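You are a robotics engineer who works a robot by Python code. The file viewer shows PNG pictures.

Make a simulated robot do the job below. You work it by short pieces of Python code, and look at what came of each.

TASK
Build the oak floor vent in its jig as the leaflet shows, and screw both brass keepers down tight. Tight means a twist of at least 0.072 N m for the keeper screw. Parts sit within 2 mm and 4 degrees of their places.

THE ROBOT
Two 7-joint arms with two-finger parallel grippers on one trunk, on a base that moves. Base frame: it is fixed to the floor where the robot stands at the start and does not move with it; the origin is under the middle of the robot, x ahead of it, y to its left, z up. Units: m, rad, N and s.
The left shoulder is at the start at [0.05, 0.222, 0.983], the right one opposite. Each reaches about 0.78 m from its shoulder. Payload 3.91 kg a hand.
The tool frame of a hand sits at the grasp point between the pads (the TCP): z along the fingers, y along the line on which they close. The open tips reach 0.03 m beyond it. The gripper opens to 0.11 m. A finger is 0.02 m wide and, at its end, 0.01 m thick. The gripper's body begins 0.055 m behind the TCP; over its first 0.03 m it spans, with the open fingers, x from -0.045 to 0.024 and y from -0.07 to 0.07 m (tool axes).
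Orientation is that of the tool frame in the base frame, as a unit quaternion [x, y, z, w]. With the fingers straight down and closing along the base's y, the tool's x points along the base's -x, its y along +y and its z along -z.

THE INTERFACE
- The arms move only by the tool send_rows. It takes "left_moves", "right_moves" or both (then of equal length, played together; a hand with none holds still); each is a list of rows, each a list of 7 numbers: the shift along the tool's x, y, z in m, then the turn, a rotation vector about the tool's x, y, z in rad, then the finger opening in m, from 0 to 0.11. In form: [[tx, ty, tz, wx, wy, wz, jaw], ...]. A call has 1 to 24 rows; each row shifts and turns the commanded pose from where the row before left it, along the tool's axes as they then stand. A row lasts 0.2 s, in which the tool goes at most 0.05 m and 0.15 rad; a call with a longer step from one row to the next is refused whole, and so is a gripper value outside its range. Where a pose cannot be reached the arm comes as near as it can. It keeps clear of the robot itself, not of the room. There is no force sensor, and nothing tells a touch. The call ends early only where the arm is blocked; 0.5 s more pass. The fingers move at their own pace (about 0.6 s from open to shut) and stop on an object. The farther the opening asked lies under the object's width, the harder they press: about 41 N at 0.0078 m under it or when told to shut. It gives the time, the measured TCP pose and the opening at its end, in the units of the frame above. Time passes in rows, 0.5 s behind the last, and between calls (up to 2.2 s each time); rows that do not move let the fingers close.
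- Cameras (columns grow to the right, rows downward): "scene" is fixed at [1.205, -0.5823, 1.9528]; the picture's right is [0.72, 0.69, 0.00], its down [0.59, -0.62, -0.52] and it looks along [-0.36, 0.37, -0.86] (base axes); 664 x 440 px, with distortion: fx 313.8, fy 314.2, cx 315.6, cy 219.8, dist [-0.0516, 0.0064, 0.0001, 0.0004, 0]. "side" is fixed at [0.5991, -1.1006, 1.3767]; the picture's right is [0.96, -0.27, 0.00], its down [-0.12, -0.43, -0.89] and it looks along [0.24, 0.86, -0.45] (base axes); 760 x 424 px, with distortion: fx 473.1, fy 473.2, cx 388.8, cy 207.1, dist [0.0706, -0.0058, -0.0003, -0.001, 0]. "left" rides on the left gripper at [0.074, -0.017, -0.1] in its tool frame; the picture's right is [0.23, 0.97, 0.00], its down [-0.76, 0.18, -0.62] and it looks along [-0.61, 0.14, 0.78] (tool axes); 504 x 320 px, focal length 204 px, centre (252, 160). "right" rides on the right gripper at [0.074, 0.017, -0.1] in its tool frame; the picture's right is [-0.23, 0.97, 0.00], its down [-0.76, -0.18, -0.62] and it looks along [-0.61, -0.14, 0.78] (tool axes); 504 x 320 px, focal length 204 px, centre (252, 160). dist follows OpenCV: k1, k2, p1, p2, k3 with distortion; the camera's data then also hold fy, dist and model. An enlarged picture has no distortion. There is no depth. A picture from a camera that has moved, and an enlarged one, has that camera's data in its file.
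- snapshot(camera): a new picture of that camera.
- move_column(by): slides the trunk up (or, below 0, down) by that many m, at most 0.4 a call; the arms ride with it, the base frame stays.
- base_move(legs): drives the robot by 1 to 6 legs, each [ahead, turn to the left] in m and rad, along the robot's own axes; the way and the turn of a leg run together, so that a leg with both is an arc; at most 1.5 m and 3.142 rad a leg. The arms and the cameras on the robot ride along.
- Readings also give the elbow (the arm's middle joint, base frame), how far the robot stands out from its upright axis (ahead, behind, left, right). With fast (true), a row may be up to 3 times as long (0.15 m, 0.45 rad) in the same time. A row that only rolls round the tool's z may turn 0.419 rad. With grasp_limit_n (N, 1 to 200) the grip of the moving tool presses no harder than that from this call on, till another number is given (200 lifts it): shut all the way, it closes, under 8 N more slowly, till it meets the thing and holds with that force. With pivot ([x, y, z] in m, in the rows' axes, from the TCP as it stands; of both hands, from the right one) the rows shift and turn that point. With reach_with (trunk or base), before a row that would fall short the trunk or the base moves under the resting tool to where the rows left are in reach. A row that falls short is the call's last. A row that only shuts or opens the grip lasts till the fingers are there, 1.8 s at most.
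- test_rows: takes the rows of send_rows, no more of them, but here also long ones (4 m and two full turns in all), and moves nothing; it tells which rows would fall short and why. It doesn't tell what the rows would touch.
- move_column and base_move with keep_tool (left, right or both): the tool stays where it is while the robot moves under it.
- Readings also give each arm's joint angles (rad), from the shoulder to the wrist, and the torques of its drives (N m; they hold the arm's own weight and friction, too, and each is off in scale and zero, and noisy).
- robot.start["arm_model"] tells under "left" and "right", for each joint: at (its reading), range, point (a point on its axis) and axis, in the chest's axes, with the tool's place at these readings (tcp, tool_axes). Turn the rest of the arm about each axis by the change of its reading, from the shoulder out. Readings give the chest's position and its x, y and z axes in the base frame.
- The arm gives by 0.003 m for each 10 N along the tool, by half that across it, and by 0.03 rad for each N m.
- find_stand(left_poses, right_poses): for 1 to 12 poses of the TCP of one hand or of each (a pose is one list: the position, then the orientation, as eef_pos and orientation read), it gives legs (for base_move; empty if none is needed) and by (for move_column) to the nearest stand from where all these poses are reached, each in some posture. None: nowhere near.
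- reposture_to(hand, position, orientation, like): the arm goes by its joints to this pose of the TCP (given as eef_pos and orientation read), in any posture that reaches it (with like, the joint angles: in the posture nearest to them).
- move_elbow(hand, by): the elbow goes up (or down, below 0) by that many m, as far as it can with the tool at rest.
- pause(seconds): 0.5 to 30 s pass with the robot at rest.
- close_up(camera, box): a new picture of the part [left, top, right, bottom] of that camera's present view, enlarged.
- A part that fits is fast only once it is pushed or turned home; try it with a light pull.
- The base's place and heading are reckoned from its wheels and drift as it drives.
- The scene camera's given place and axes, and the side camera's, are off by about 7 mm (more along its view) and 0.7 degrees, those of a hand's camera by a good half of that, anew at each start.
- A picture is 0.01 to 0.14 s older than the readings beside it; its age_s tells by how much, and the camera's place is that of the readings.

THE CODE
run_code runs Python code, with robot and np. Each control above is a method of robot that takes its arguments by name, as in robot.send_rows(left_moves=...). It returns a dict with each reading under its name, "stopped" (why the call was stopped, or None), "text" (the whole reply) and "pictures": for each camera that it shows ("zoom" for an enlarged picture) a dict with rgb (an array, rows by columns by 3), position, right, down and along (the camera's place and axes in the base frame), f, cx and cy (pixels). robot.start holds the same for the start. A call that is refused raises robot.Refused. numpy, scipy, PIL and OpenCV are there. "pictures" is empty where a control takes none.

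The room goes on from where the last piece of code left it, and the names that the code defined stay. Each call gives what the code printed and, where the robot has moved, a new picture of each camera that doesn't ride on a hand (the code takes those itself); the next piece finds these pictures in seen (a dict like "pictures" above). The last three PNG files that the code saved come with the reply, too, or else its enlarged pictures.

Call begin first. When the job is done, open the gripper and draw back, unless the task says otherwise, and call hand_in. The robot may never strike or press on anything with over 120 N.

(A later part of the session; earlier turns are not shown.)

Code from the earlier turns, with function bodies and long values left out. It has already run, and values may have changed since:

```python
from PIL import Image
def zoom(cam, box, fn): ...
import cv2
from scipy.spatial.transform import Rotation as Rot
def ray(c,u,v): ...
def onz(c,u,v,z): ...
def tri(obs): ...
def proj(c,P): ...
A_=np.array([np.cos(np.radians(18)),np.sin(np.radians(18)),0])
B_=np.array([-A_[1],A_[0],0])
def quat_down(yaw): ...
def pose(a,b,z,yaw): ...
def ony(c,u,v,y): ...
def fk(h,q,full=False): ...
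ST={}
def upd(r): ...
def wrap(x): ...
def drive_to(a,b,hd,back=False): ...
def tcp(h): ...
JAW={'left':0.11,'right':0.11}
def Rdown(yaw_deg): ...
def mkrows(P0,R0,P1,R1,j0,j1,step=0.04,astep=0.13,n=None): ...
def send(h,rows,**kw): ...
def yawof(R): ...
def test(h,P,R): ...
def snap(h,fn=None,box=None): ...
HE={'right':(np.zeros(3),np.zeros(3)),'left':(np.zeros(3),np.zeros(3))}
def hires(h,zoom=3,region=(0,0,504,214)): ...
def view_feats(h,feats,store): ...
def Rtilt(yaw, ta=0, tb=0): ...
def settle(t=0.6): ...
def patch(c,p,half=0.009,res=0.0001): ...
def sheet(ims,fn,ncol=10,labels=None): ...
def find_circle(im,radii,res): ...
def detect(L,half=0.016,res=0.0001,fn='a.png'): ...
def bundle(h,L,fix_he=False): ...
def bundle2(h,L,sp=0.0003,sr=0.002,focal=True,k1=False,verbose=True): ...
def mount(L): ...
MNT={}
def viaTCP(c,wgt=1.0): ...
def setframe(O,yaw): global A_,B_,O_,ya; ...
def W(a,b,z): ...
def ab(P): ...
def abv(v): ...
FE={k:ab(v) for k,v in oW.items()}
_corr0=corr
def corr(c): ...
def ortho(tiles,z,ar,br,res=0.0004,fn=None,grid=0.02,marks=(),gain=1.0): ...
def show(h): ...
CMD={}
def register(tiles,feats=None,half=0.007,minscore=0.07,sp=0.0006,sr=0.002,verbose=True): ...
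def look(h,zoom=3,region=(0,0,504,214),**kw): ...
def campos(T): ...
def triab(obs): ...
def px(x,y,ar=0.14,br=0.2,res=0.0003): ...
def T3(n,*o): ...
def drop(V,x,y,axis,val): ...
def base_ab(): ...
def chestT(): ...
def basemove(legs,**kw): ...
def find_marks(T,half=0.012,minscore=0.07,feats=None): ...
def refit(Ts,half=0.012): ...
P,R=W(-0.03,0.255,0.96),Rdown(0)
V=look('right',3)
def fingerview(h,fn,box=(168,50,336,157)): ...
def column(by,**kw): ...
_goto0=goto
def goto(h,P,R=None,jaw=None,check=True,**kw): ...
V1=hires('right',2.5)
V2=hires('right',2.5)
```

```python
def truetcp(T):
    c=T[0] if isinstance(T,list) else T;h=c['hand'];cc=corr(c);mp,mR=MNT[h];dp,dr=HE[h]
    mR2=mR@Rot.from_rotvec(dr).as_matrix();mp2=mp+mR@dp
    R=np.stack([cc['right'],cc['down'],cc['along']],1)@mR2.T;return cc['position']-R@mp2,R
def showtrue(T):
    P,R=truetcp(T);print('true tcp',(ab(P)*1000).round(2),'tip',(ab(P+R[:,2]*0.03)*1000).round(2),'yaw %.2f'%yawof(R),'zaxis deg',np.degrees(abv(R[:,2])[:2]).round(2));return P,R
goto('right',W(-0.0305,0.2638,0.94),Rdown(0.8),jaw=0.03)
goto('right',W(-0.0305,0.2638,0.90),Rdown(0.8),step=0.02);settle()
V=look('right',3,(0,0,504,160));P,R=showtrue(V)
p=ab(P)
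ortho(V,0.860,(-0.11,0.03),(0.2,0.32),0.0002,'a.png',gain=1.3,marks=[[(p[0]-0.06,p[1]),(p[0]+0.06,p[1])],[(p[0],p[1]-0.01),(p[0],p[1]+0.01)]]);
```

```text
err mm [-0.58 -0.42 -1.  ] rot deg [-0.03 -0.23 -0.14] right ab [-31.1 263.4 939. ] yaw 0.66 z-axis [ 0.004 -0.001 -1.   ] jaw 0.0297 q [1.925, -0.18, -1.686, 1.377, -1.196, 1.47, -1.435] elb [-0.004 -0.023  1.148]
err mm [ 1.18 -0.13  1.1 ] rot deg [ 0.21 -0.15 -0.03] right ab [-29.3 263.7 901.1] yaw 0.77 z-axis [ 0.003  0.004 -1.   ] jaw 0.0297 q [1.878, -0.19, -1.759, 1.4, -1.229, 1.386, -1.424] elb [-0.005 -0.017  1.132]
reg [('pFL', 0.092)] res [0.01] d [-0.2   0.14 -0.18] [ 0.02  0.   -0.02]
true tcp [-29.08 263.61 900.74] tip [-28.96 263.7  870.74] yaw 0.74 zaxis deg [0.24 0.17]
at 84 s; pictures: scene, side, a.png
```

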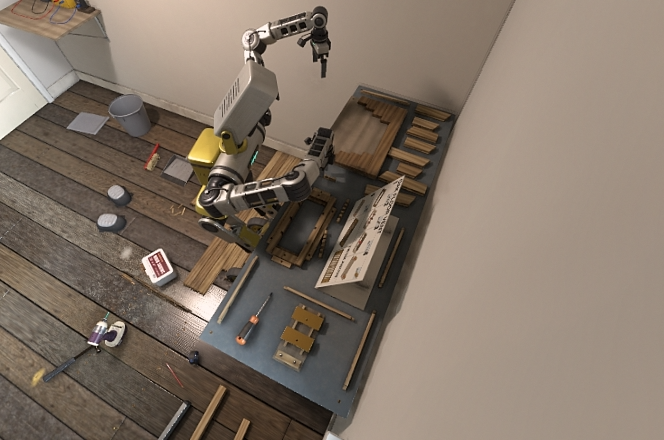

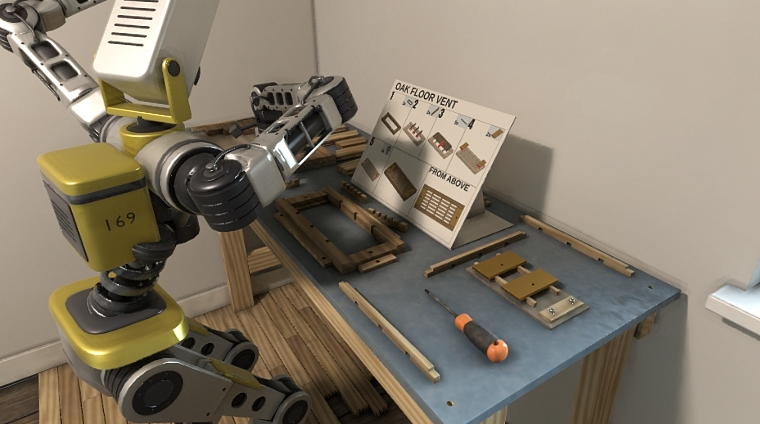

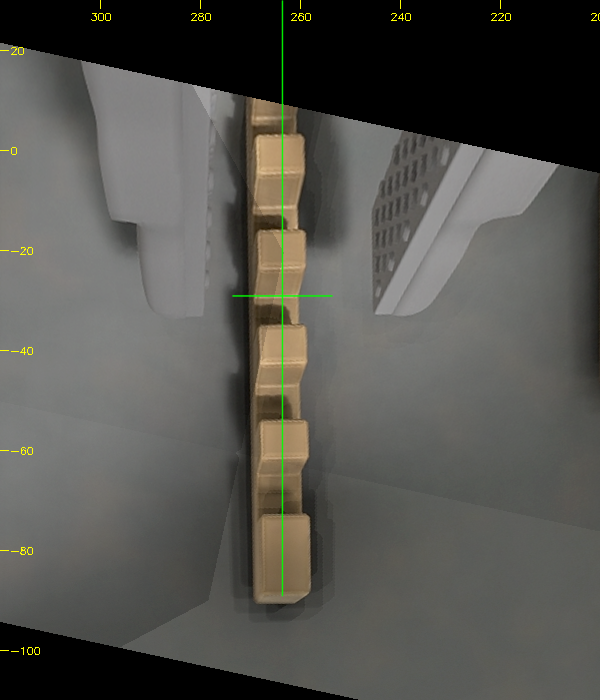

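```python
def grip(h,jaw,**kw):
    JAW[h]=jaw;r=send(h,[[0,0,0,0,0,0,float(jaw)]],**kw);print('jaw',ST[h+'_grip_width']);return r
goto('right',W(-0.0305,0.2638,0.8765),Rdown(0.8),step=0.01)
grip('right',0.0)
goto('right',W(-0.0305,0.2638,0.925),Rdown(0.8),step=0.02)
goto('right',W(0,0.075,0.925),Rdown(0))
goto('right',W(0,0.075,0.905),Rdown(0),step=0.01);settle()
V=look('right',3,(0,0,504,160));P,R=showtrue(V)
ztop=P[2]-0.8770+0.860
print(ztop)
ortho(V,ztop,(-0.08,0.03),(0.04,0.11),0.00015,'a.png',gain=1.3,grid=0.01,marks=[[(-0.0602,0.0805),(-0.0602,0.0695),(0.0602,0.0695),(0.0602,0.0805)]]);snap('right','b.png');
```

```text
err mm [ 0.99 -0.07  0.5 ] rot deg [ 0.19 -0.26 -0.14] right ab [-29.5 263.7 877. ] yaw 0.66 z-axis [ 0.005  0.003 -1.   ] jaw 0.0297 q [1.84, -0.195, -1.794, 1.408, -1.262, 1.347, -1.412] elb [-0.003 -0.019  1.122]
jaw 0.0093
err mm [-0.28  0.22  0.4 ] rot deg [ 0.19 -0.26 -0.14] right ab [-30.8 264.  925.4] yaw 0.66 z-axis [ 0.005  0.003 -1.   ] jaw 0.0094 q [1.913, -0.183, -1.714, 1.388, -1.203, 1.436, -1.431] elb [-0.007 -0.022  1.147]
err mm [ 0.82 -2.21  1.7 ] rot deg [0.   0.   0.32] right ab [  0.8  72.8 926.7] yaw 0.32 z-axis [ 0.  0. -1.] jaw 0.0091 q [1.981, 0.463, -1.777, 2.009, -1.246, 1.407, -1.463] elb [ 0.013 -0.212  1.159]
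err mm [-0.16 -0.65  0.1 ] rot deg [-0.13 -0.1   0.32] right ab [ -0.2  74.4 905.1] yaw 0.32 z-axis [ 0.002 -0.002 -1.   ] jaw 0.0091 q [1.943, 0.454, -1.805, 2.019, -1.295, 1.375, -1.445] elb [ 0.018 -0.209  1.148]
reg [('insL', 0.089), ('pL', 0.106)] res [0.05 0.06] d [0.62 0.11 0.62] [ 0.07 -0.02 -0.04]
true tcp [  0.72  75.08 905.56] tip [  0.78  75.03 875.56] yaw 0.32 zaxis deg [ 0.12 -0.09]
0.8885615740381578
at 89 s; pictures: scene, side, a.png, b.png
```

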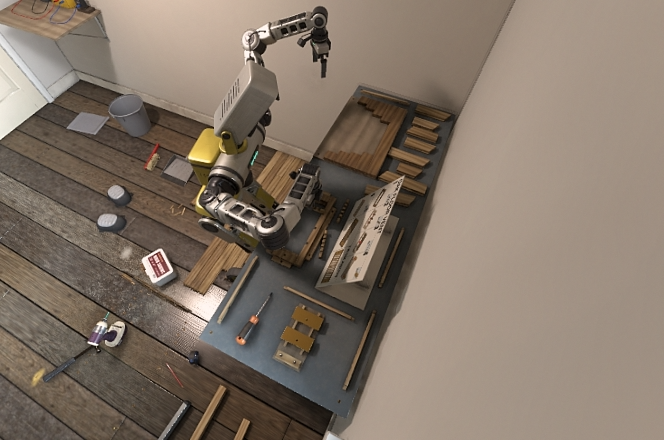

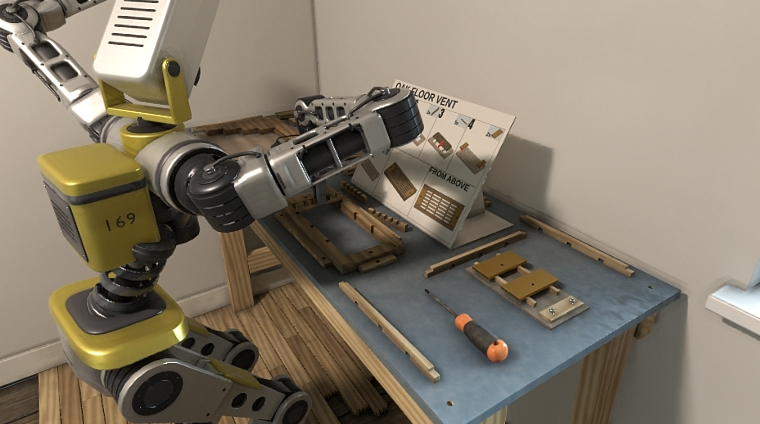

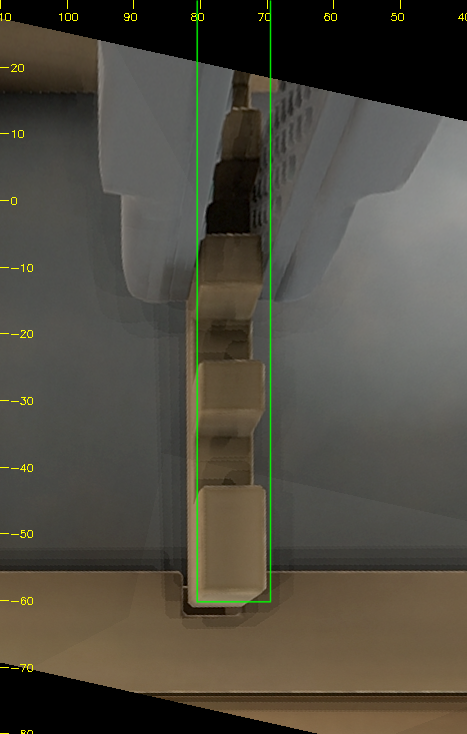

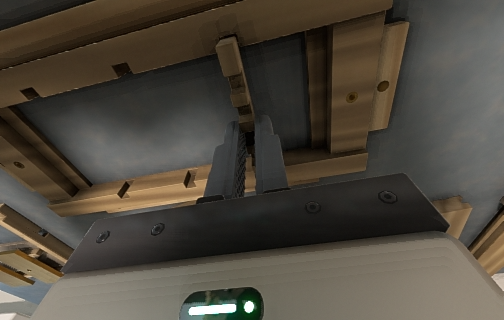

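```python
def nudge(h,da=0,db=0,dz=0,dyaw=0,ra=0,rb=0,step=0.005,**kw):
    P0,R0=CMD.get(h) or tcp(h)
    P=P0+(A_*da+B_*db+np.array([0,0,dz]))/1000
    R=Rot.from_rotvec(np.radians(np.array([0,0,dyaw])+A_*ra+B_*rb)).as_matrix()@R0
    return goto(h,P,R,step=step,check=False,**kw)
nudge('right',-0.7,-0.3,-3,-0.3);settle()
V=look('right',3,(0,0,504,160));P,R=showtrue(V)
Z=[snap('right',box=[195,20,279,73.3]),snap('right',box=[195,70,279,123.3])]
for c in Z:c['fixed']=V[0]['fixed']
ztop=P[2]-0.8770+0.860
mk=[[(-0.0602,0.0805),(-0.0602,0.0695),(0.0602,0.0695),(0.0602,0.0805)]]
o1=ortho(V+Z,ztop,(-0.07,0.01),(0.055,0.095),0.0001,'ret',gain=1.5,grid=0.01,marks=mk)
o2=ortho(V+Z,0.864,(-0.07,0.01),(0.055,0.095),0.0001,'ret',gain=1.5,grid=0.01)
Image.fromarray(np.hstack([o1,o2])).save('a.png')
```

```text
err mm [0.91 0.48 1.8 ] rot deg [-0.02 -0.11  0.03] right ab [  0.2  75.2 903.8] yaw -0.27 z-axis [ 0.002 -0.    -1.   ] jaw 0.0091 q [1.939, 0.452, -1.808, 2.019, -1.3, 1.37, -1.435] elb [ 0.018 -0.209  1.144]
reg [('insL', 0.088), ('pL', 0.1)] res [0.04 0.02] d [ 0.22 -0.56 -0.01] [-0.01 -0.   -0.  ]
true tcp [  0.32  74.9  904.1 ] tip [  0.37  74.84 874.1 ] yaw -0.23 zaxis deg [ 0.09 -0.13]
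at 90 s; pictures: scene, side, a.png
```

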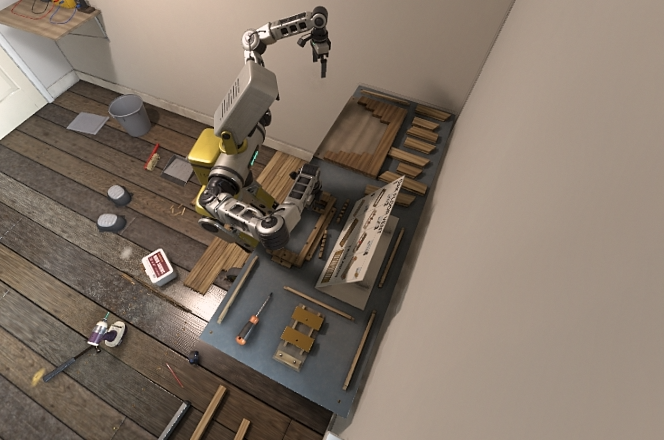

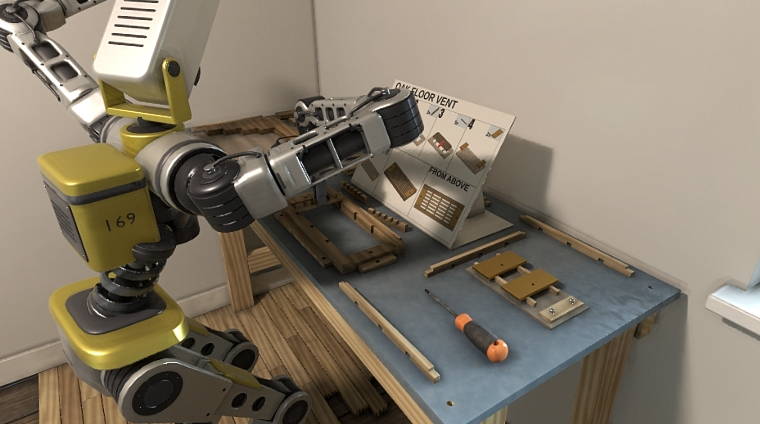

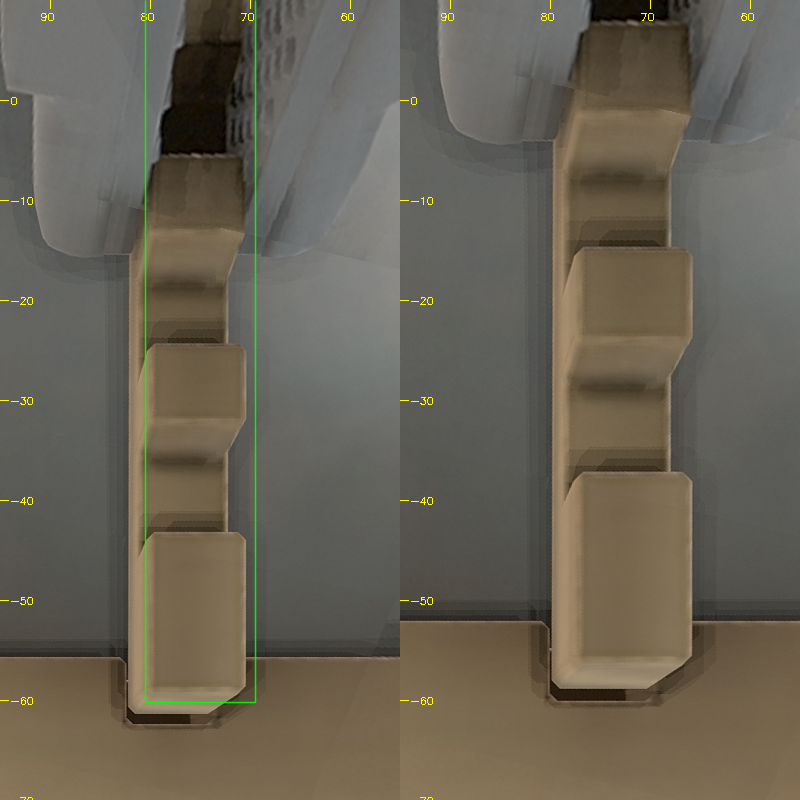

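```python
def quick(h,boxes=None,zoom=3):
    # zoomed shots of the visible frame marks only, to fix the camera's pose
    c0=snap(h);cc=corr(c0);T=[c0]
    for k,p in FE.items():
        P=W(*p)
        if (P-cc['position'])@cc['along']<0.02: continue
        u,v=proj(cc,P)[0]
        if not(6<u<498 and 5<v<215):continue
        x=np.clip(u-42,0,504-84);y=np.clip(v-26.6,0,320-53.34);T.append(snap(h,box=[x,y,x+84,y+53.33]))
    for b in boxes or []: T.append(snap(h,box=b))
    register(T);return T
nudge('right',-0.3,-0.2,0)
for dz in(-7,-8,-7):
    nudge('right',dz=dz,step=0.002);print(ST['right_joint torques'])
V=quick('right',[[195,20,279,73.3],[195,70,279,123.3]]);P,R=showtrue(V)
o2=ortho(V,0.864,(-0.07,0.01),(0.055,0.095),0.0001,'a.png',gain=1.5,grid=0.01);snap('right','b.png');
```

```text
err mm [0.83 0.48 0.5 ] rot deg [-0.13 -0.1   0.03] right ab [ -0.2  75.  902.5] yaw -0.27 z-axis [ 0.002 -0.002 -1.   ] jaw 0.0091 q [1.939, 0.454, -1.808, 2.025, -1.3, 1.37, -1.433] elb [ 0.018 -0.209  1.144]
err mm [1.47 0.18 2.1 ] rot deg [-0.13 -0.1   0.03] right ab [  0.5  74.7 897.1] yaw -0.27 z-axis [ 0.002 -0.002 -1.   ] jaw 0.0091 q [1.927, 0.452, -1.819, 2.026, -1.319, 1.358, -1.428] elb [ 0.021 -0.207  1.145]
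[11.15, 0.18, 6.04, -1.29, -0.09, 0.02, 0.07]
err mm [0.3  1.49 0.7 ] rot deg [-0.13 -0.1   0.03] right ab [ -0.7  76.  887.7] yaw -0.27 z-axis [ 0.002 -0.002 -1.   ] jaw 0.0091 q [1.916, 0.445, -1.847, 2.03, -1.34, 1.332, -1.421] elb [ 0.02  -0.208  1.141]
[11.23, 0.43, 6.19, -0.91, -0.03, 0.05, 0.11]
err mm [1.43 0.72 1.4 ] rot deg [-0.13 -0.1   0.03] right ab [  0.4  75.2 881.4] yaw -0.27 z-axis [ 0.002 -0.002 -1.   ] jaw 0.0091 q [1.904, 0.445, -1.855, 2.032, -1.358, 1.321, -1.417] elb [ 0.023 -0.204  1.136]
[11.74, 0.54, 5.79, -0.7, -0.11, 0.05, 0.1]
reg [('insL', 0.101), ('pL', 0.095)] res [0.12 0.11] d [-0.17 -0.59  0.26] [0.06 0.   0.01]
true tcp [  0.21  74.69 880.98] tip [  0.26  74.67 850.98] yaw -0.26 zaxis deg [ 0.1  -0.05]
at 95 s; pictures: scene, side, a.png, b.png
```

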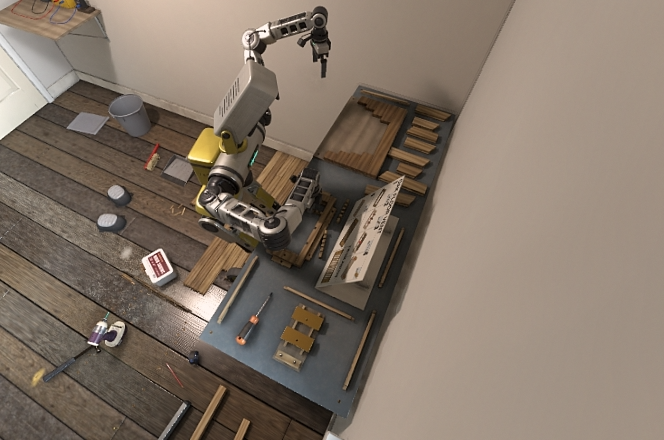

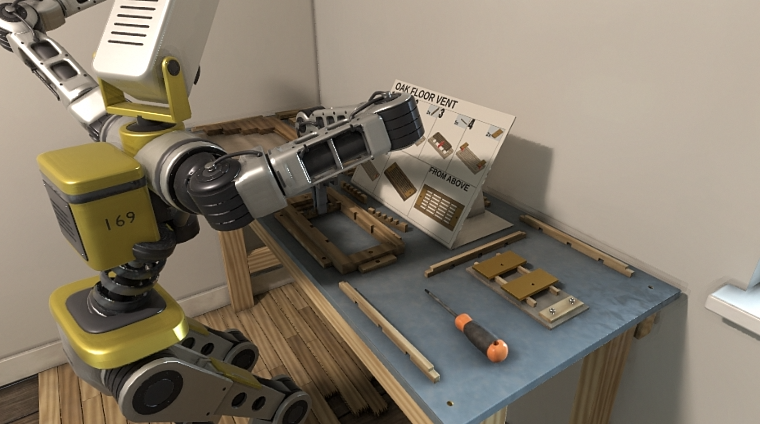

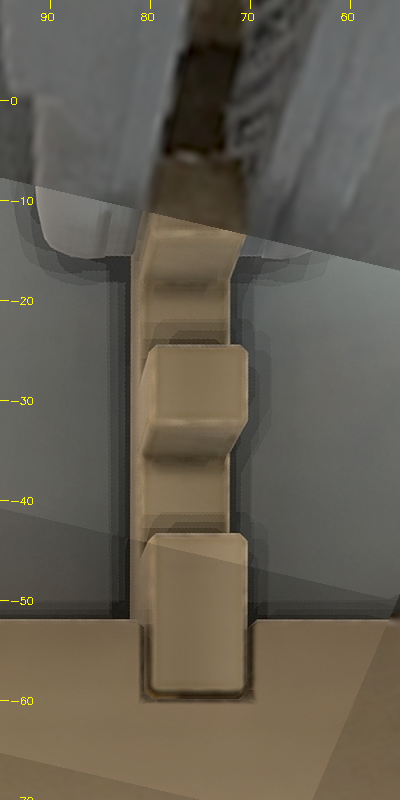

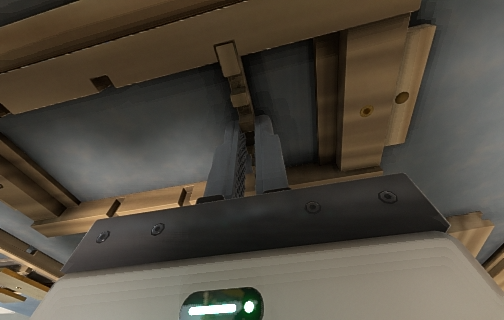

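```python
def torq(h,n=1):
    L=[np.array(ST[h+'_joint torques'])]
    for i in range(n-1): settle(0.5);L.append(np.array(ST[h+'_joint torques']))
    return np.mean(L,0)
def jac(h):
    P,R,pts,axs=fk(h,ST[h+'_joint angles'],True);Rc=chestT()[1]
    return Rc@np.cross(axs,P-pts).T, Rc@axs.T
def force(h,t0):
    Jv,Jw=jac(h);dt=np.array(ST[h+'_joint torques'])-t0
    F=np.linalg.lstsq(Jv.T,dt,rcond=None)[0];return abv(F).round(1)
t0=torq('right')
for dz in(-1.5,-1.5):
    nudge('right',dz=dz);print(ST['right_joint torques'],force('right',t0))
V=quick('right');showtrue(V)
nudge('right',dz=2.5)
grip('right',0.03)
nudge('right',dz=60,step=0.02)
goto('right',W(0.03,0.06,0.96),Rdown(0));settle()
V=look('right',3,(0,0,504,160))
ortho(V,0.864,(-0.08,0.14),(-0.05,0.2),0.00025,'a.png',gain=1.5);
```

```text
err mm [1.43 0.72 2.8 ] rot deg [ 0.1  -0.13  0.03] right ab [  0.4  75.2 881.3] yaw -0.27 z-axis [ 0.002  0.002 -1.   ] jaw 0.0091 q [1.904, 0.443, -1.855, 2.032, -1.36, 1.321, -1.417] elb [ 0.023 -0.204  1.136]
[9.31, -0.06, 4.88, -1.01, -0.14, -0.08, 0.04] [ 0.9  2.8 -7.3]
err mm [1.43 0.72 4.3 ] rot deg [ 0.1  -0.13  0.03] right ab [  0.4  75.2 881.3] yaw -0.27 z-axis [ 0.002  0.002 -1.   ] jaw 0.0091 q [1.904, 0.443, -1.855, 2.032, -1.36, 1.321, -1.417] elb [ 0.023 -0.204  1.136]
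[8.64, -0.07, 4.34, -0.99, -0.18, -0.19, 0.03] [ 1.2  3.1 -9.7]
reg [('insL', 0.099), ('pL', 0.093)] res [0.11 0.09] d [-0.13 -0.64  0.1 ] [ 0.05 -0.   -0.  ]
true tcp [  0.23  74.64 880.76] tip [  0.3   74.66 850.76] yaw -0.26 zaxis deg [0.14 0.05]
err mm [1.32 1.06 1.8 ] rot deg [-0.26 -0.19  0.15] right ab [  0.3  75.6 881.3] yaw -0.15 z-axis [ 0.003 -0.005 -1.   ] jaw 0.0091 q [1.904, 0.442, -1.855, 2.032, -1.358, 1.323, -1.415] elb [ 0.022 -0.202  1.139]
jaw 0.0304
err mm [-0.34  0.43  4.1 ] rot deg [0.24 0.08 0.15] right ab [ -1.3  74.9 943.6] yaw -0.15 z-axis [-0.001  0.004 -1.   ] jaw 0.0304 q [1.993, 0.464, -1.744, 1.995, -1.216, 1.436, -1.463] elb [ 0.012 -0.212  1.161]
err mm [0.83 0.52 1.2 ] rot deg [ 0.37  0.17 -0.27] right ab [ 30.8  60.5 961.2] yaw -0.27 z-axis [-0.003  0.007 -1.   ] jaw 0.0304 q [2.019, 0.517, -1.749, 1.911, -1.183, 1.489, -1.592] elb [ 0.005 -0.228  1.166]
reg [('insL', 0.084), ('insR', 0.099), ('pL', 0.102)] res [0.04 0.01 0.05] d [0.14 0.26 0.41] [0.04 0.   0.05]
at 99 s; pictures: scene, side, a.png
```

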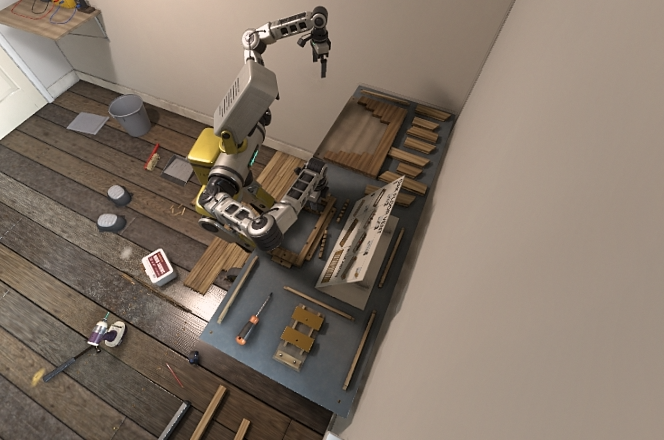

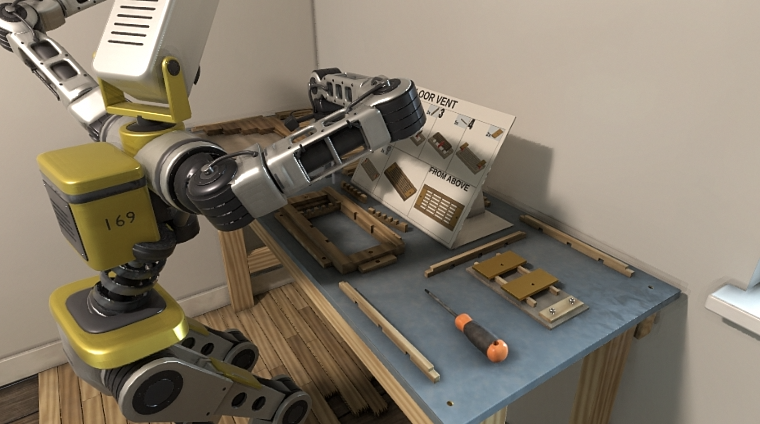

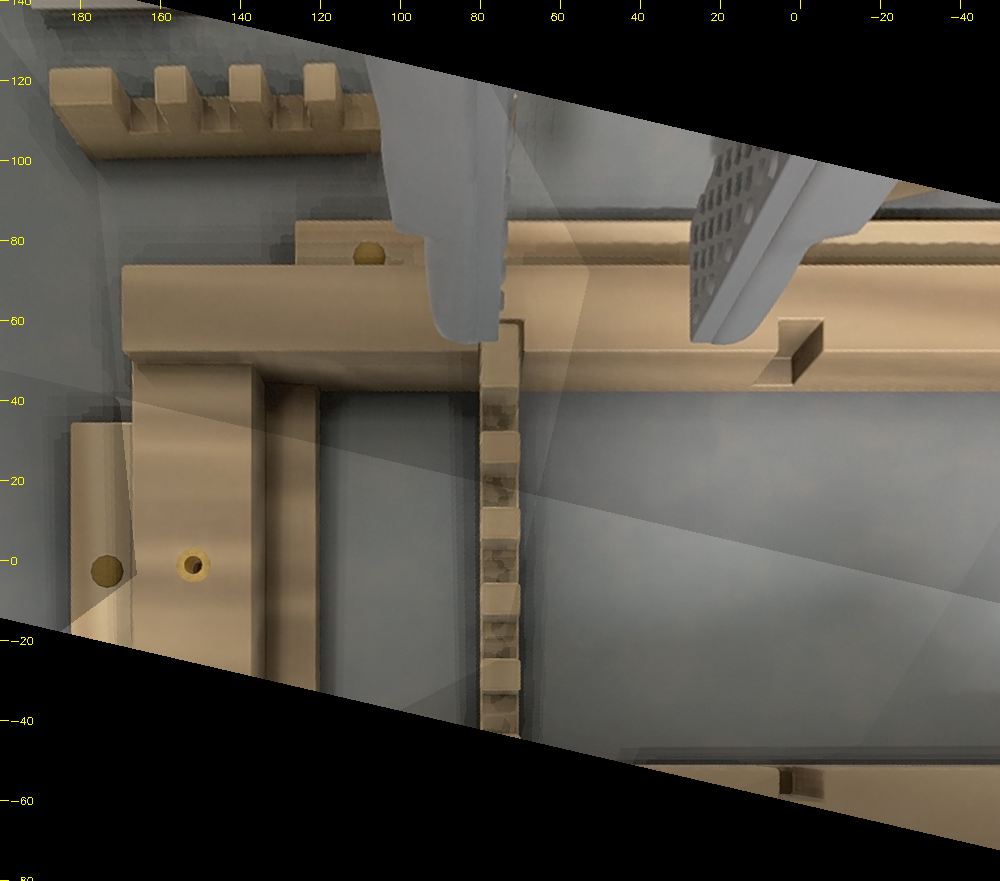

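```python
goto('right',W(0.08,0.12,0.96),Rdown(-89))
goto('right',W(0.1225,0.130,0.93),Rdown(-89),step=0.02)
goto('right',W(0.1225,0.130,0.90),Rdown(-89),step=0.015);settle()
def toolmark(P,R,L=0.06):
    return [[ab(P-R[:,0]*L)[:2],ab(P+R[:,0]*L)[:2]],[ab(P-R[:,1]*0.01)[:2],ab(P+R[:,1]*0.01)[:2]]]
V=look('right',3,(0,0,504,160));P,R=showtrue(V)
ortho(V,0.860,(0.08,0.17),(0.06,0.21),0.0002,'a.png',gain=1.3,grid=0.01,marks=toolmark(P,R));snap('right','b.png');
```

```text
err mm [-0.49  0.67  1.8 ] rot deg [ 0.    0.   -0.06] right ab [ 79.5 120.7 961.8] yaw -89.06 z-axis [ 0.  0. -1.] jaw 0.0304 q [2.096, 0.26, -1.927, 1.56, -1.054, 1.395, -0.225] elb [ 0.007 -0.157  1.19 ]
err mm [1.27 0.98 1.8 ] rot deg [ 0.07 -0.09  0.26] right ab [123.8 131.  931.8] yaw -88.74 z-axis [ 0.002  0.001 -1.   ] jaw 0.0304 q [1.991, 0.195, -1.955, 1.37, -1.1, 1.388, -0.339] elb [ 0.015 -0.133  1.164]
err mm [0.41 1.25 1.4 ] rot deg [ 0.14 -0.18  0.26] right ab [122.9 131.3 901.4] yaw -88.74 z-axis [ 0.003  0.002 -1.   ] jaw 0.0304 q [1.957, 0.19, -2.004, 1.393, -1.122, 1.312, -0.326] elb [ 0.023 -0.13   1.155]
reg [('insL', 0.084), ('pL', 0.103)] res [0.07 0.09] d [-0.01  1.05  0.29] [ 0.05  0.03 -0.07]
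true tcp [122.93 131.28 901.66] tip [122.98 131.33 871.66] yaw -88.88 zaxis deg [0.1 0.1]
at 104 s; pictures: scene, side, a.png, b.png
```

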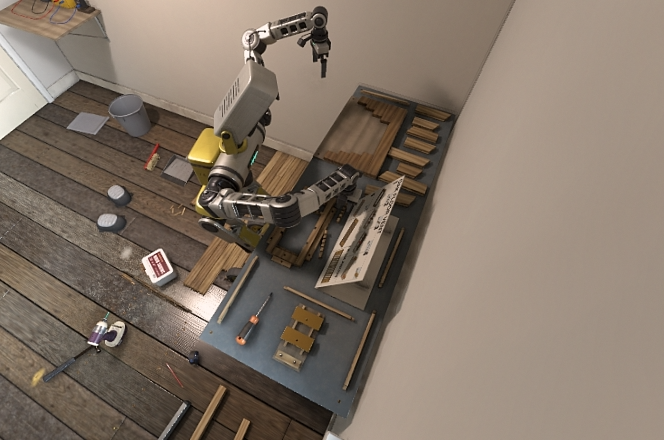

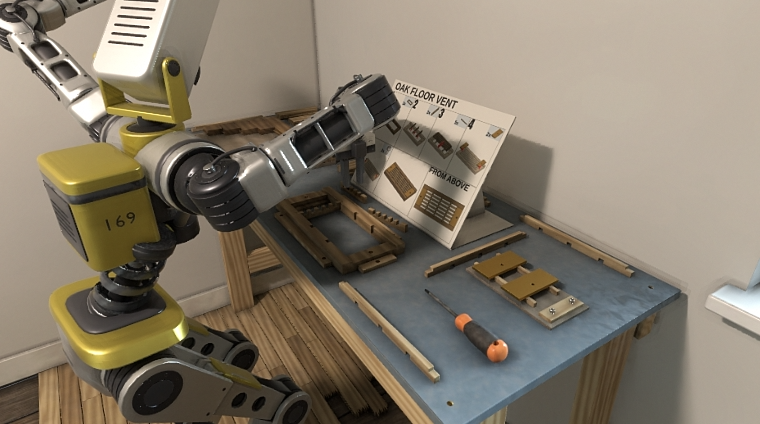

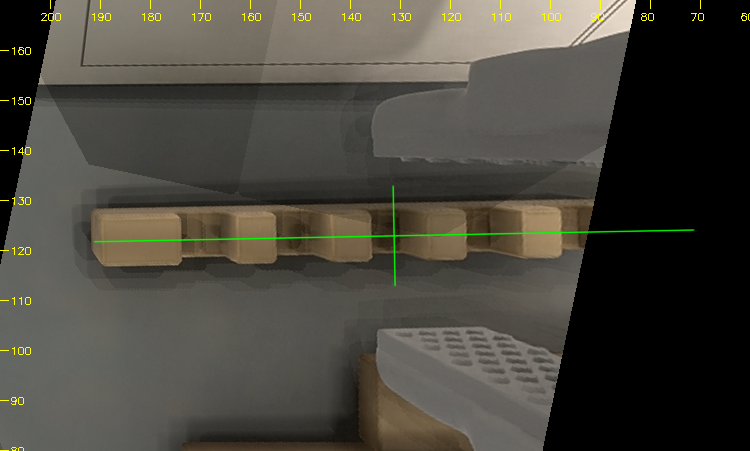

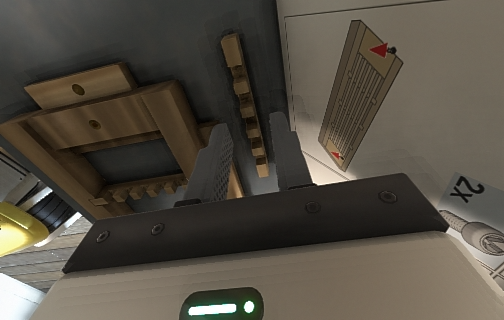

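```python
t0=torq('right')
goto('right',W(0.1222,0.1295,0.8762),Rdown(-89),jaw=0.024,step=0.008);print(force('right',t0))
grip('right',0.0);zg=tcp('right')[0][2]
goto('right',W(0.115,0.1295,0.925),Rdown(-89),step=0.02)
goto('right',W(0.05,0.08,0.93),Rdown(-89))
goto('right',W(0,0.0,0.925),Rdown(0))
goto('right',W(-0.0007,-0.0005,0.9015),Rdown(0),step=0.01);settle()
def barcheck(b0,dzg=0.877):
    V=quick('right',[[195,20,279,73.3],[195,70,279,123.3]]);P,R=showtrue(V)
    ztop=P[2]-dzg+0.860
    mk=[[(-0.0602,b0+0.0054),(-0.0602,b0-0.0054),(0.0602,b0-0.0054),(0.0602,b0+0.0054)]]
    o1=ortho(V,ztop,(-0.07,0.0),(b0-0.02,b0+0.02),0.0001,'ret',gain=1.5,grid=0.01,marks=mk)
    o2=ortho(V,0.864,(-0.07,0.0),(b0-0.02,b0+0.02),0.0001,'ret',gain=1.5,grid=0.01)
    Image.fromarray(np.hstack([o1,o2])).save('a.png');return V
V=barcheck(0)
```

```text
err mm [-0.92 -0.46  1.2 ] rot deg [ 0.05 -0.25  0.26] right ab [121.3 129.  877.4] yaw -88.74 z-axis [ 0.004  0.001 -1.   ] jaw 0.0242 q [1.918, 0.19, -2.025, 1.408, -1.155, 1.271, -0.312] elb [ 0.023 -0.13   1.145]
[-0.6 -0.5 -0.2]
jaw 0.0094
err mm [ 1.28 -0.37  1.6 ] rot deg [ 0.05 -0.25  0.26] right ab [116.3 129.1 926.6] yaw -88.74 z-axis [ 0.004  0.001 -1.   ] jaw 0.0094 q [1.997, 0.206, -1.967, 1.412, -1.103, 1.361, -0.316] elb [ 0.019 -0.138  1.169]
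err mm [ 0.05 -0.12 -0.4 ] rot deg [ 0.14 -0.18  0.26] right ab [ 50.1  79.9 929.6] yaw -88.74 z-axis [ 0.003  0.002 -1.   ] jaw 0.0094 q [2.115, 0.396, -1.986, 1.824, -1.117, 1.288, -0.129] elb [ 0.    -0.194  1.191]
err mm [0.2  1.45 0.6 ] rot deg [-0.13 -0.1   0.2 ] right ab [  0.2   1.5 925.6] yaw 0.20 z-axis [ 0.002 -0.002 -1.   ] jaw 0.0094 q [2.04, 0.717, -1.843, 2.18, -1.258, 1.417, -1.553] elb [-0.014 -0.283  1.153]
err mm [0.13 0.52 1.2 ] rot deg [0.24 0.08 0.2 ] right ab [ -0.6   0.  902.7] yaw 0.20 z-axis [-0.001  0.004 -1.   ] jaw 0.0094 q [2.012, 0.723, -1.894, 2.203, -1.314, 1.36, -1.541] elb [-0.009 -0.283  1.15 ]
reg [('insL', 0.094), ('insR', 0.084), ('pFR', 0.095)] res [0.01 0.02 0.02] d [ 0.61 -0.33  0.04] [-0.05 -0.05 -0.05]
true tcp [ -0.07  -0.59 903.03] tip [ -0.08  -0.51 873.03] yaw 0.14 zaxis deg [-0.01  0.17]
at 113 s; pictures: scene, side, a.png
```

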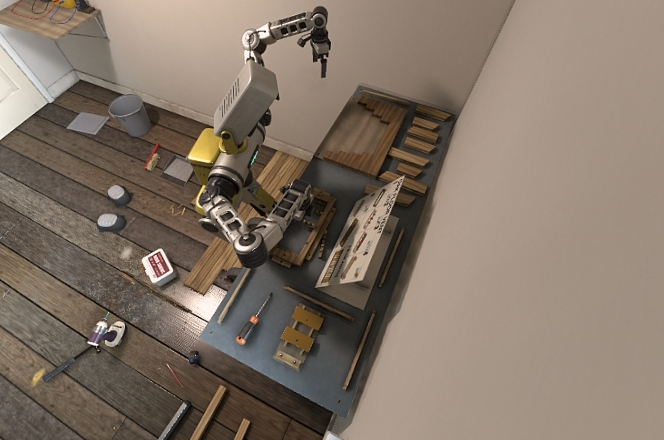

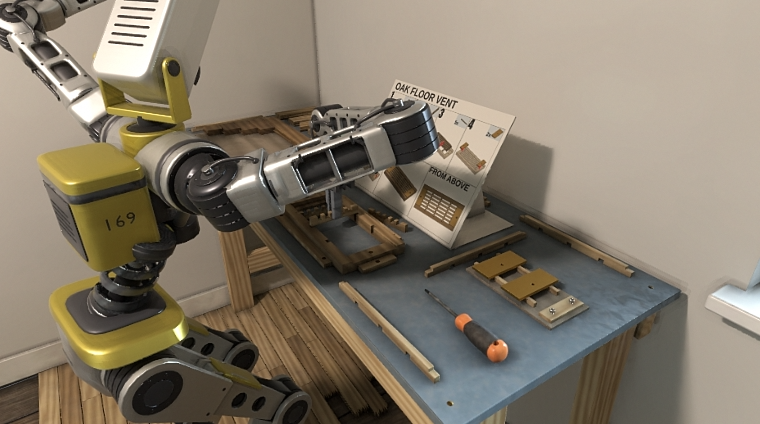

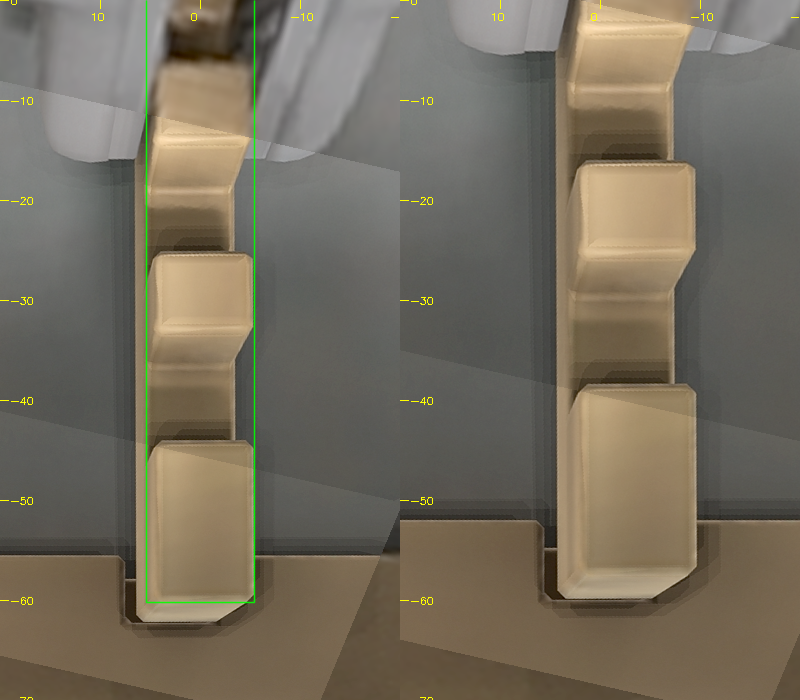

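```python
nudge('right',0.8,0.7,0,-0.1,quiet=True);settle()
def lower(h,total,stepmm,flim,t0=None,quiet=False):
    if t0 is None:
        nudge(h,dz=-0.5,quiet=True);total-=0.5;t0=torq(h,2)
    done=0
    while done<total-1e-6:
        d=min(stepmm,total-done);nudge(h,dz=-d,step=0.002,quiet=True);done+=d
        F=force(h,t0)
        if not quiet: print('cmd z %.1f'%(CMD[h][0][2]*1000),'meas',(ab(tcp(h)[0])*1000).round(1),'F',F)
        if -F[2]>flim: return False
    return True
ok=lower('right',21.5,3,7)
print(ok)
V=barcheck(0)
```

```text
cmd z 898.0 meas [  1.4  -0.3 899.6] F [-0.6 -0.8  1.5]
cmd z 895.0 meas [  1.7   0.5 895.8] F [ 0.7  1.7 -0.6]
cmd z 892.0 meas [  1.    1.5 891.7] F [-0.6  1.1 -1.3]
cmd z 889.0 meas [  0.8   0.4 889.9] F [-0.4  1.6 -1.1]
cmd z 886.0 meas [  0.1  -0.3 887.4] F [-1.1  0.9 -1.2]
cmd z 883.0 meas [  0.3   0.1 883.6] F [-1.4  0.6  0.1]
cmd z 880.0 meas [  1.    0.7 881.3] F [-1.3  2.5 -1.2]
True
reg [('insL', 0.097), ('insR', 0.085), ('pFR', 0.093)] res [0.03 0.09 0.09] d [ 0.   -0.57  0.61] [ 0.01 -0.07  0.04]
true tcp [  0.5    0.2  881.46] tip [  0.59   0.26 851.46] yaw -0.03 zaxis deg [0.17 0.1 ]
at 119 s; pictures: scene, side, a.png
```

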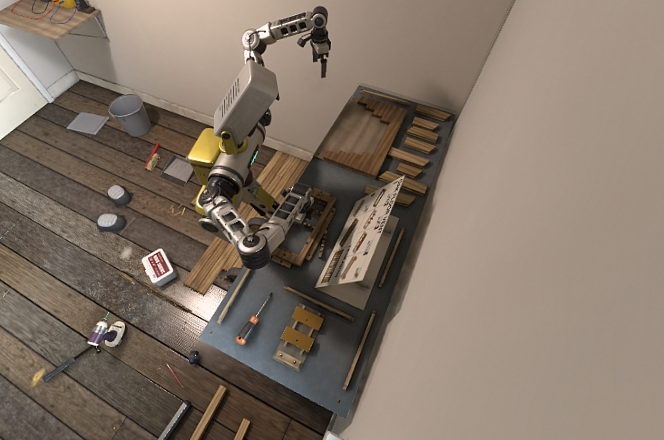

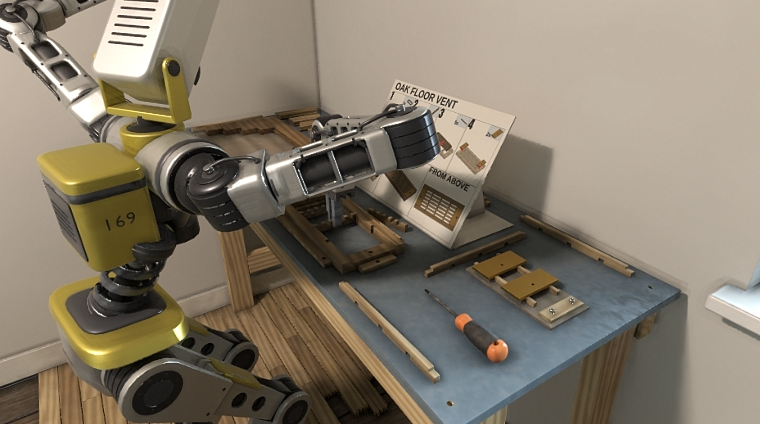

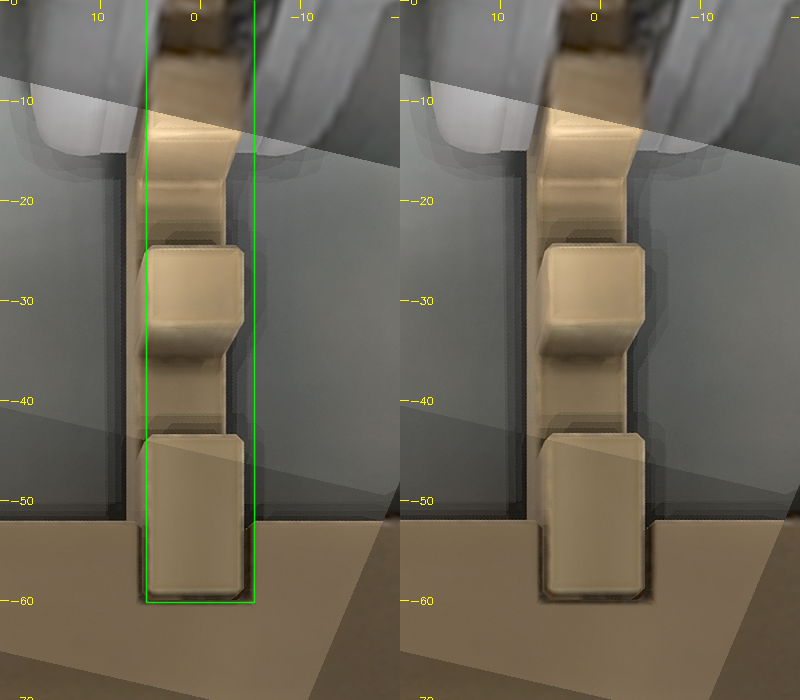

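```python
t0=torq('right');nudge('right',dz=-3.5,quiet=True);print(force('right',t0),tcp('right')[0][2]);nudge('right',dz=3,quiet=True)
grip('right',0.024)
nudge('right',dz=50,step=0.02,quiet=True)
goto('right',W(0.09,-0.0454,0.94),Rdown(-77.2))
goto('right',W(0.1115,-0.0454,0.90),Rdown(-77.2),step=0.015);settle()
V=look('right',3,(0,0,504,160));P,R=showtrue(V)
ortho(V,0.860,(0.06,0.17),(-0.11,0.04),0.0002,'a.png',gain=1.3,grid=0.01,marks=toolmark(P,R));snap('right','b.png');
```

```text
[ 1.1 -0.4 -6.8] 0.8809
jaw 0.0242
err mm [0.45 0.33 1.9 ] rot deg [ 0.4  -0.26 -0.19] right ab [ 90.4 -45.1 941.9] yaw -77.39 z-axis [ 0.005  0.007 -1.   ] jaw 0.0242 q [2.135, 0.796, -2.004, 1.904, -1.21, 1.435, -0.588] elb [-0.03  -0.308  1.159]
err mm [0.7  0.89 2.5 ] rot deg [ 0.31 -0.34  0.07] right ab [112.2 -44.5 902.5] yaw -77.13 z-axis [ 0.006  0.005 -1.   ] jaw 0.0242 q [2.049, 0.766, -2.056, 1.841, -1.278, 1.346, -0.634] elb [-0.018 -0.298  1.148]
no marks
true tcp [112.54 -45.32 902.5 ] tip [112.69 -45.18 872.5 ] yaw -77.15 zaxis deg [0.27 0.27]
at 126 s; pictures: scene, side, a.png, b.png
```

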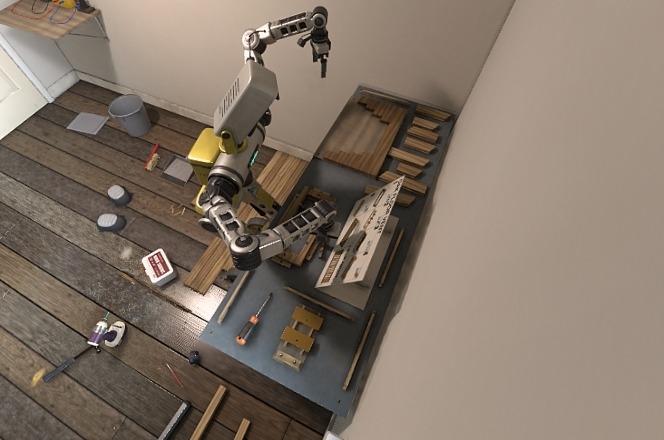

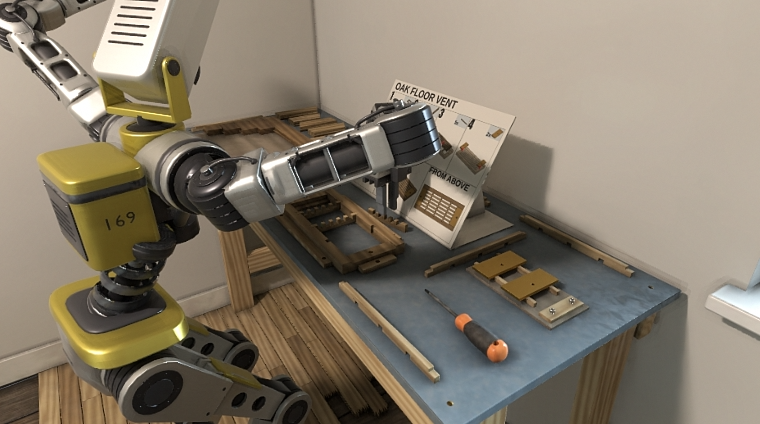

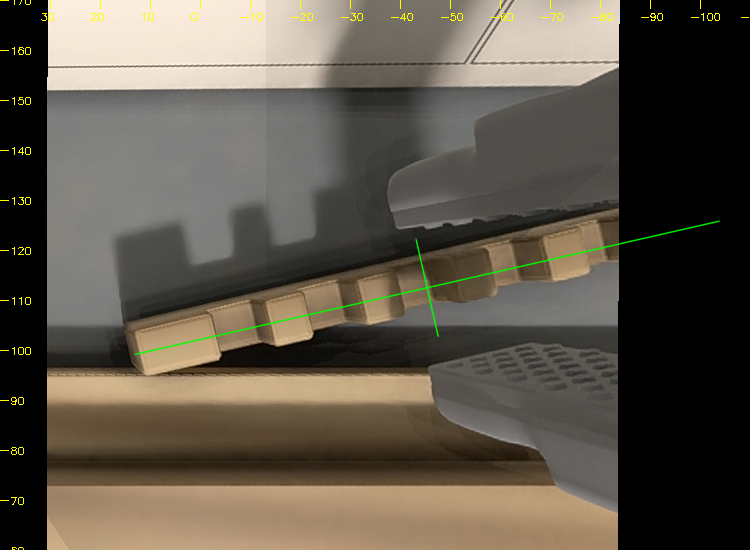

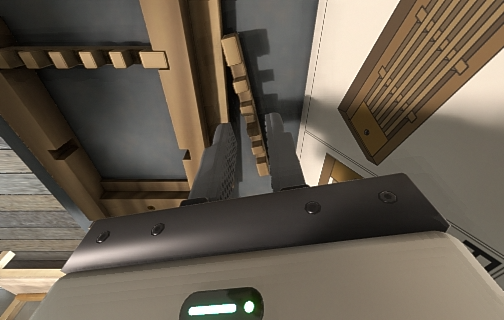

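```python
t0=torq('right')
goto('right',W(0.1112,-0.0458,0.881),Rdown(-77.2),jaw=0.018,step=0.005);print(force('right',t0))
grip('right',0.0)
goto('right',W(0.1112,-0.0458,0.93),Rdown(-77.2),step=0.015)
goto('right',W(0,-0.075,0.93),Rdown(0))
goto('right',W(-0.0003,-0.075,0.9075),Rdown(-0.1),step=0.01);settle()
V=barcheck(-0.075,0.8823)
```

```text
err mm [0.13 0.2  2.3 ] rot deg [ 0.31 -0.34  0.07] right ab [111.3 -45.6 883.3] yaw -77.13 z-axis [ 0.006  0.005 -1.   ] jaw 0.0184 q [2.012, 0.766, -2.07, 1.854, -1.314, 1.309, -0.618] elb [-0.018 -0.297  1.138]
[-0.4  0.2 -1.3]
jaw 0.0091
err mm [ 0.43 -0.2   1.  ] rot deg [ 0.31 -0.34  0.01] right ab [111.6 -46.  931. ] yaw -77.19 z-axis [ 0.006  0.005 -1.   ] jaw 0.0091 q [2.086, 0.773, -2.011, 1.829, -1.236, 1.417, -0.642] elb [-0.024 -0.297  1.156]
err mm [ 1.76 -0.28  0.7 ] rot deg [ 0.11 -0.02  0.2 ] right ab [  1.8 -75.3 930.7] yaw 0.20 z-axis [ 0.     0.002 -1.   ] jaw 0.009 q [2.114, 1.016, -1.894, 2.29, -1.265, 1.497, -1.726] elb [-0.06  -0.356  1.137]
err mm [ 0.04 -0.38  1.8 ] rot deg [0.02 0.11 0.17] right ab [ -0.3 -75.4 909.3] yaw 0.07 z-axis [-0.002  0.    -1.   ] jaw 0.009 q [2.086, 1.011, -1.953, 2.309, -1.33, 1.44, -1.71] elb [-0.056 -0.356  1.132]
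reg [('insR', 0.092), ('pR', 0.086)] res [0.31 0.3 ] d [ 0.8  -0.52 -0.72] [ 0.17 -0.04  0.1 ]
true tcp [  1.33 -76.2  908.2 ] tip [  1.36 -76.08 878.2 ] yaw 0.08 zaxis deg [0.07 0.23]
at 133 s; pictures: scene, side, a.png
```

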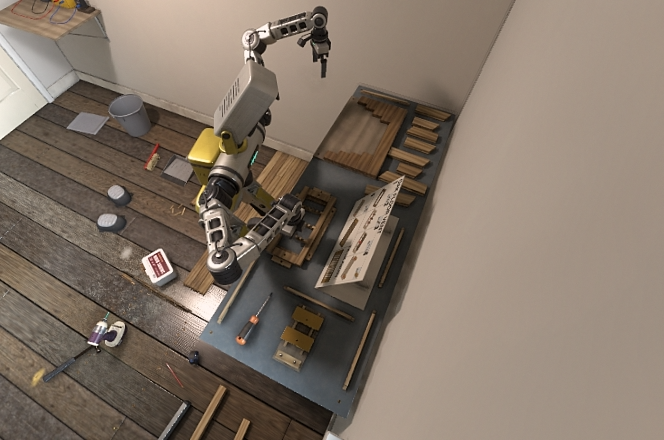

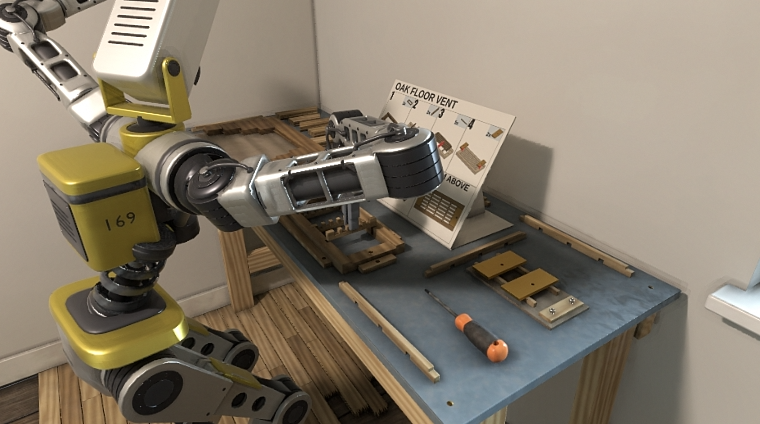

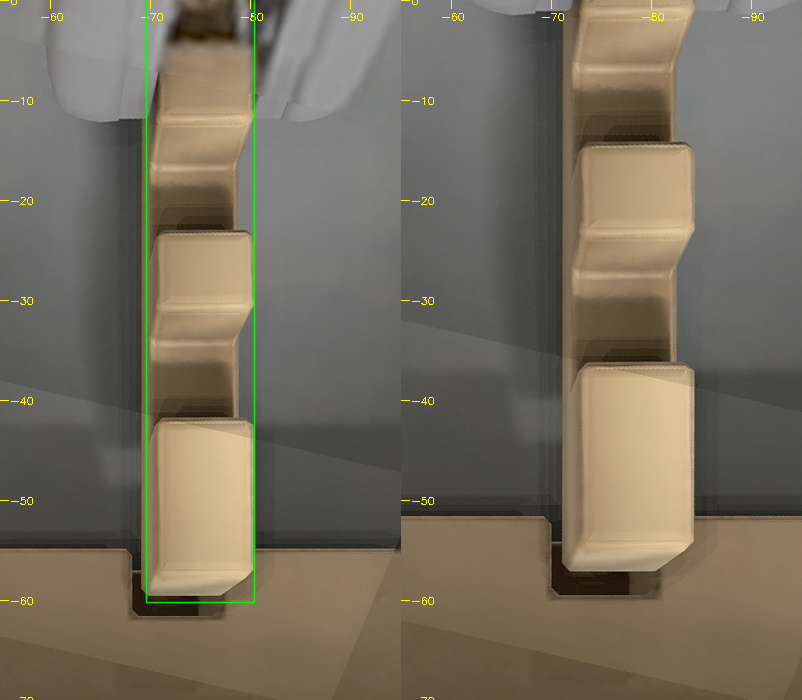

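```python
nudge('right',-1.5,0.5,-0.5,0,quiet=True);settle()
V=barcheck(-0.075,0.8823)
```

```text
reg [('insR', 0.088), ('pR', 0.085)] res [0.32 0.31] d [-0.11 -0.7  -1.03] [ 0.19 -0.01  0.03]
true tcp [ -0.31 -75.24 908.1 ] tip [ -0.29 -75.1  878.1 ] yaw 0.04 zaxis deg [0.05 0.27]
at 135 s; pictures: scene, side, a.png
```

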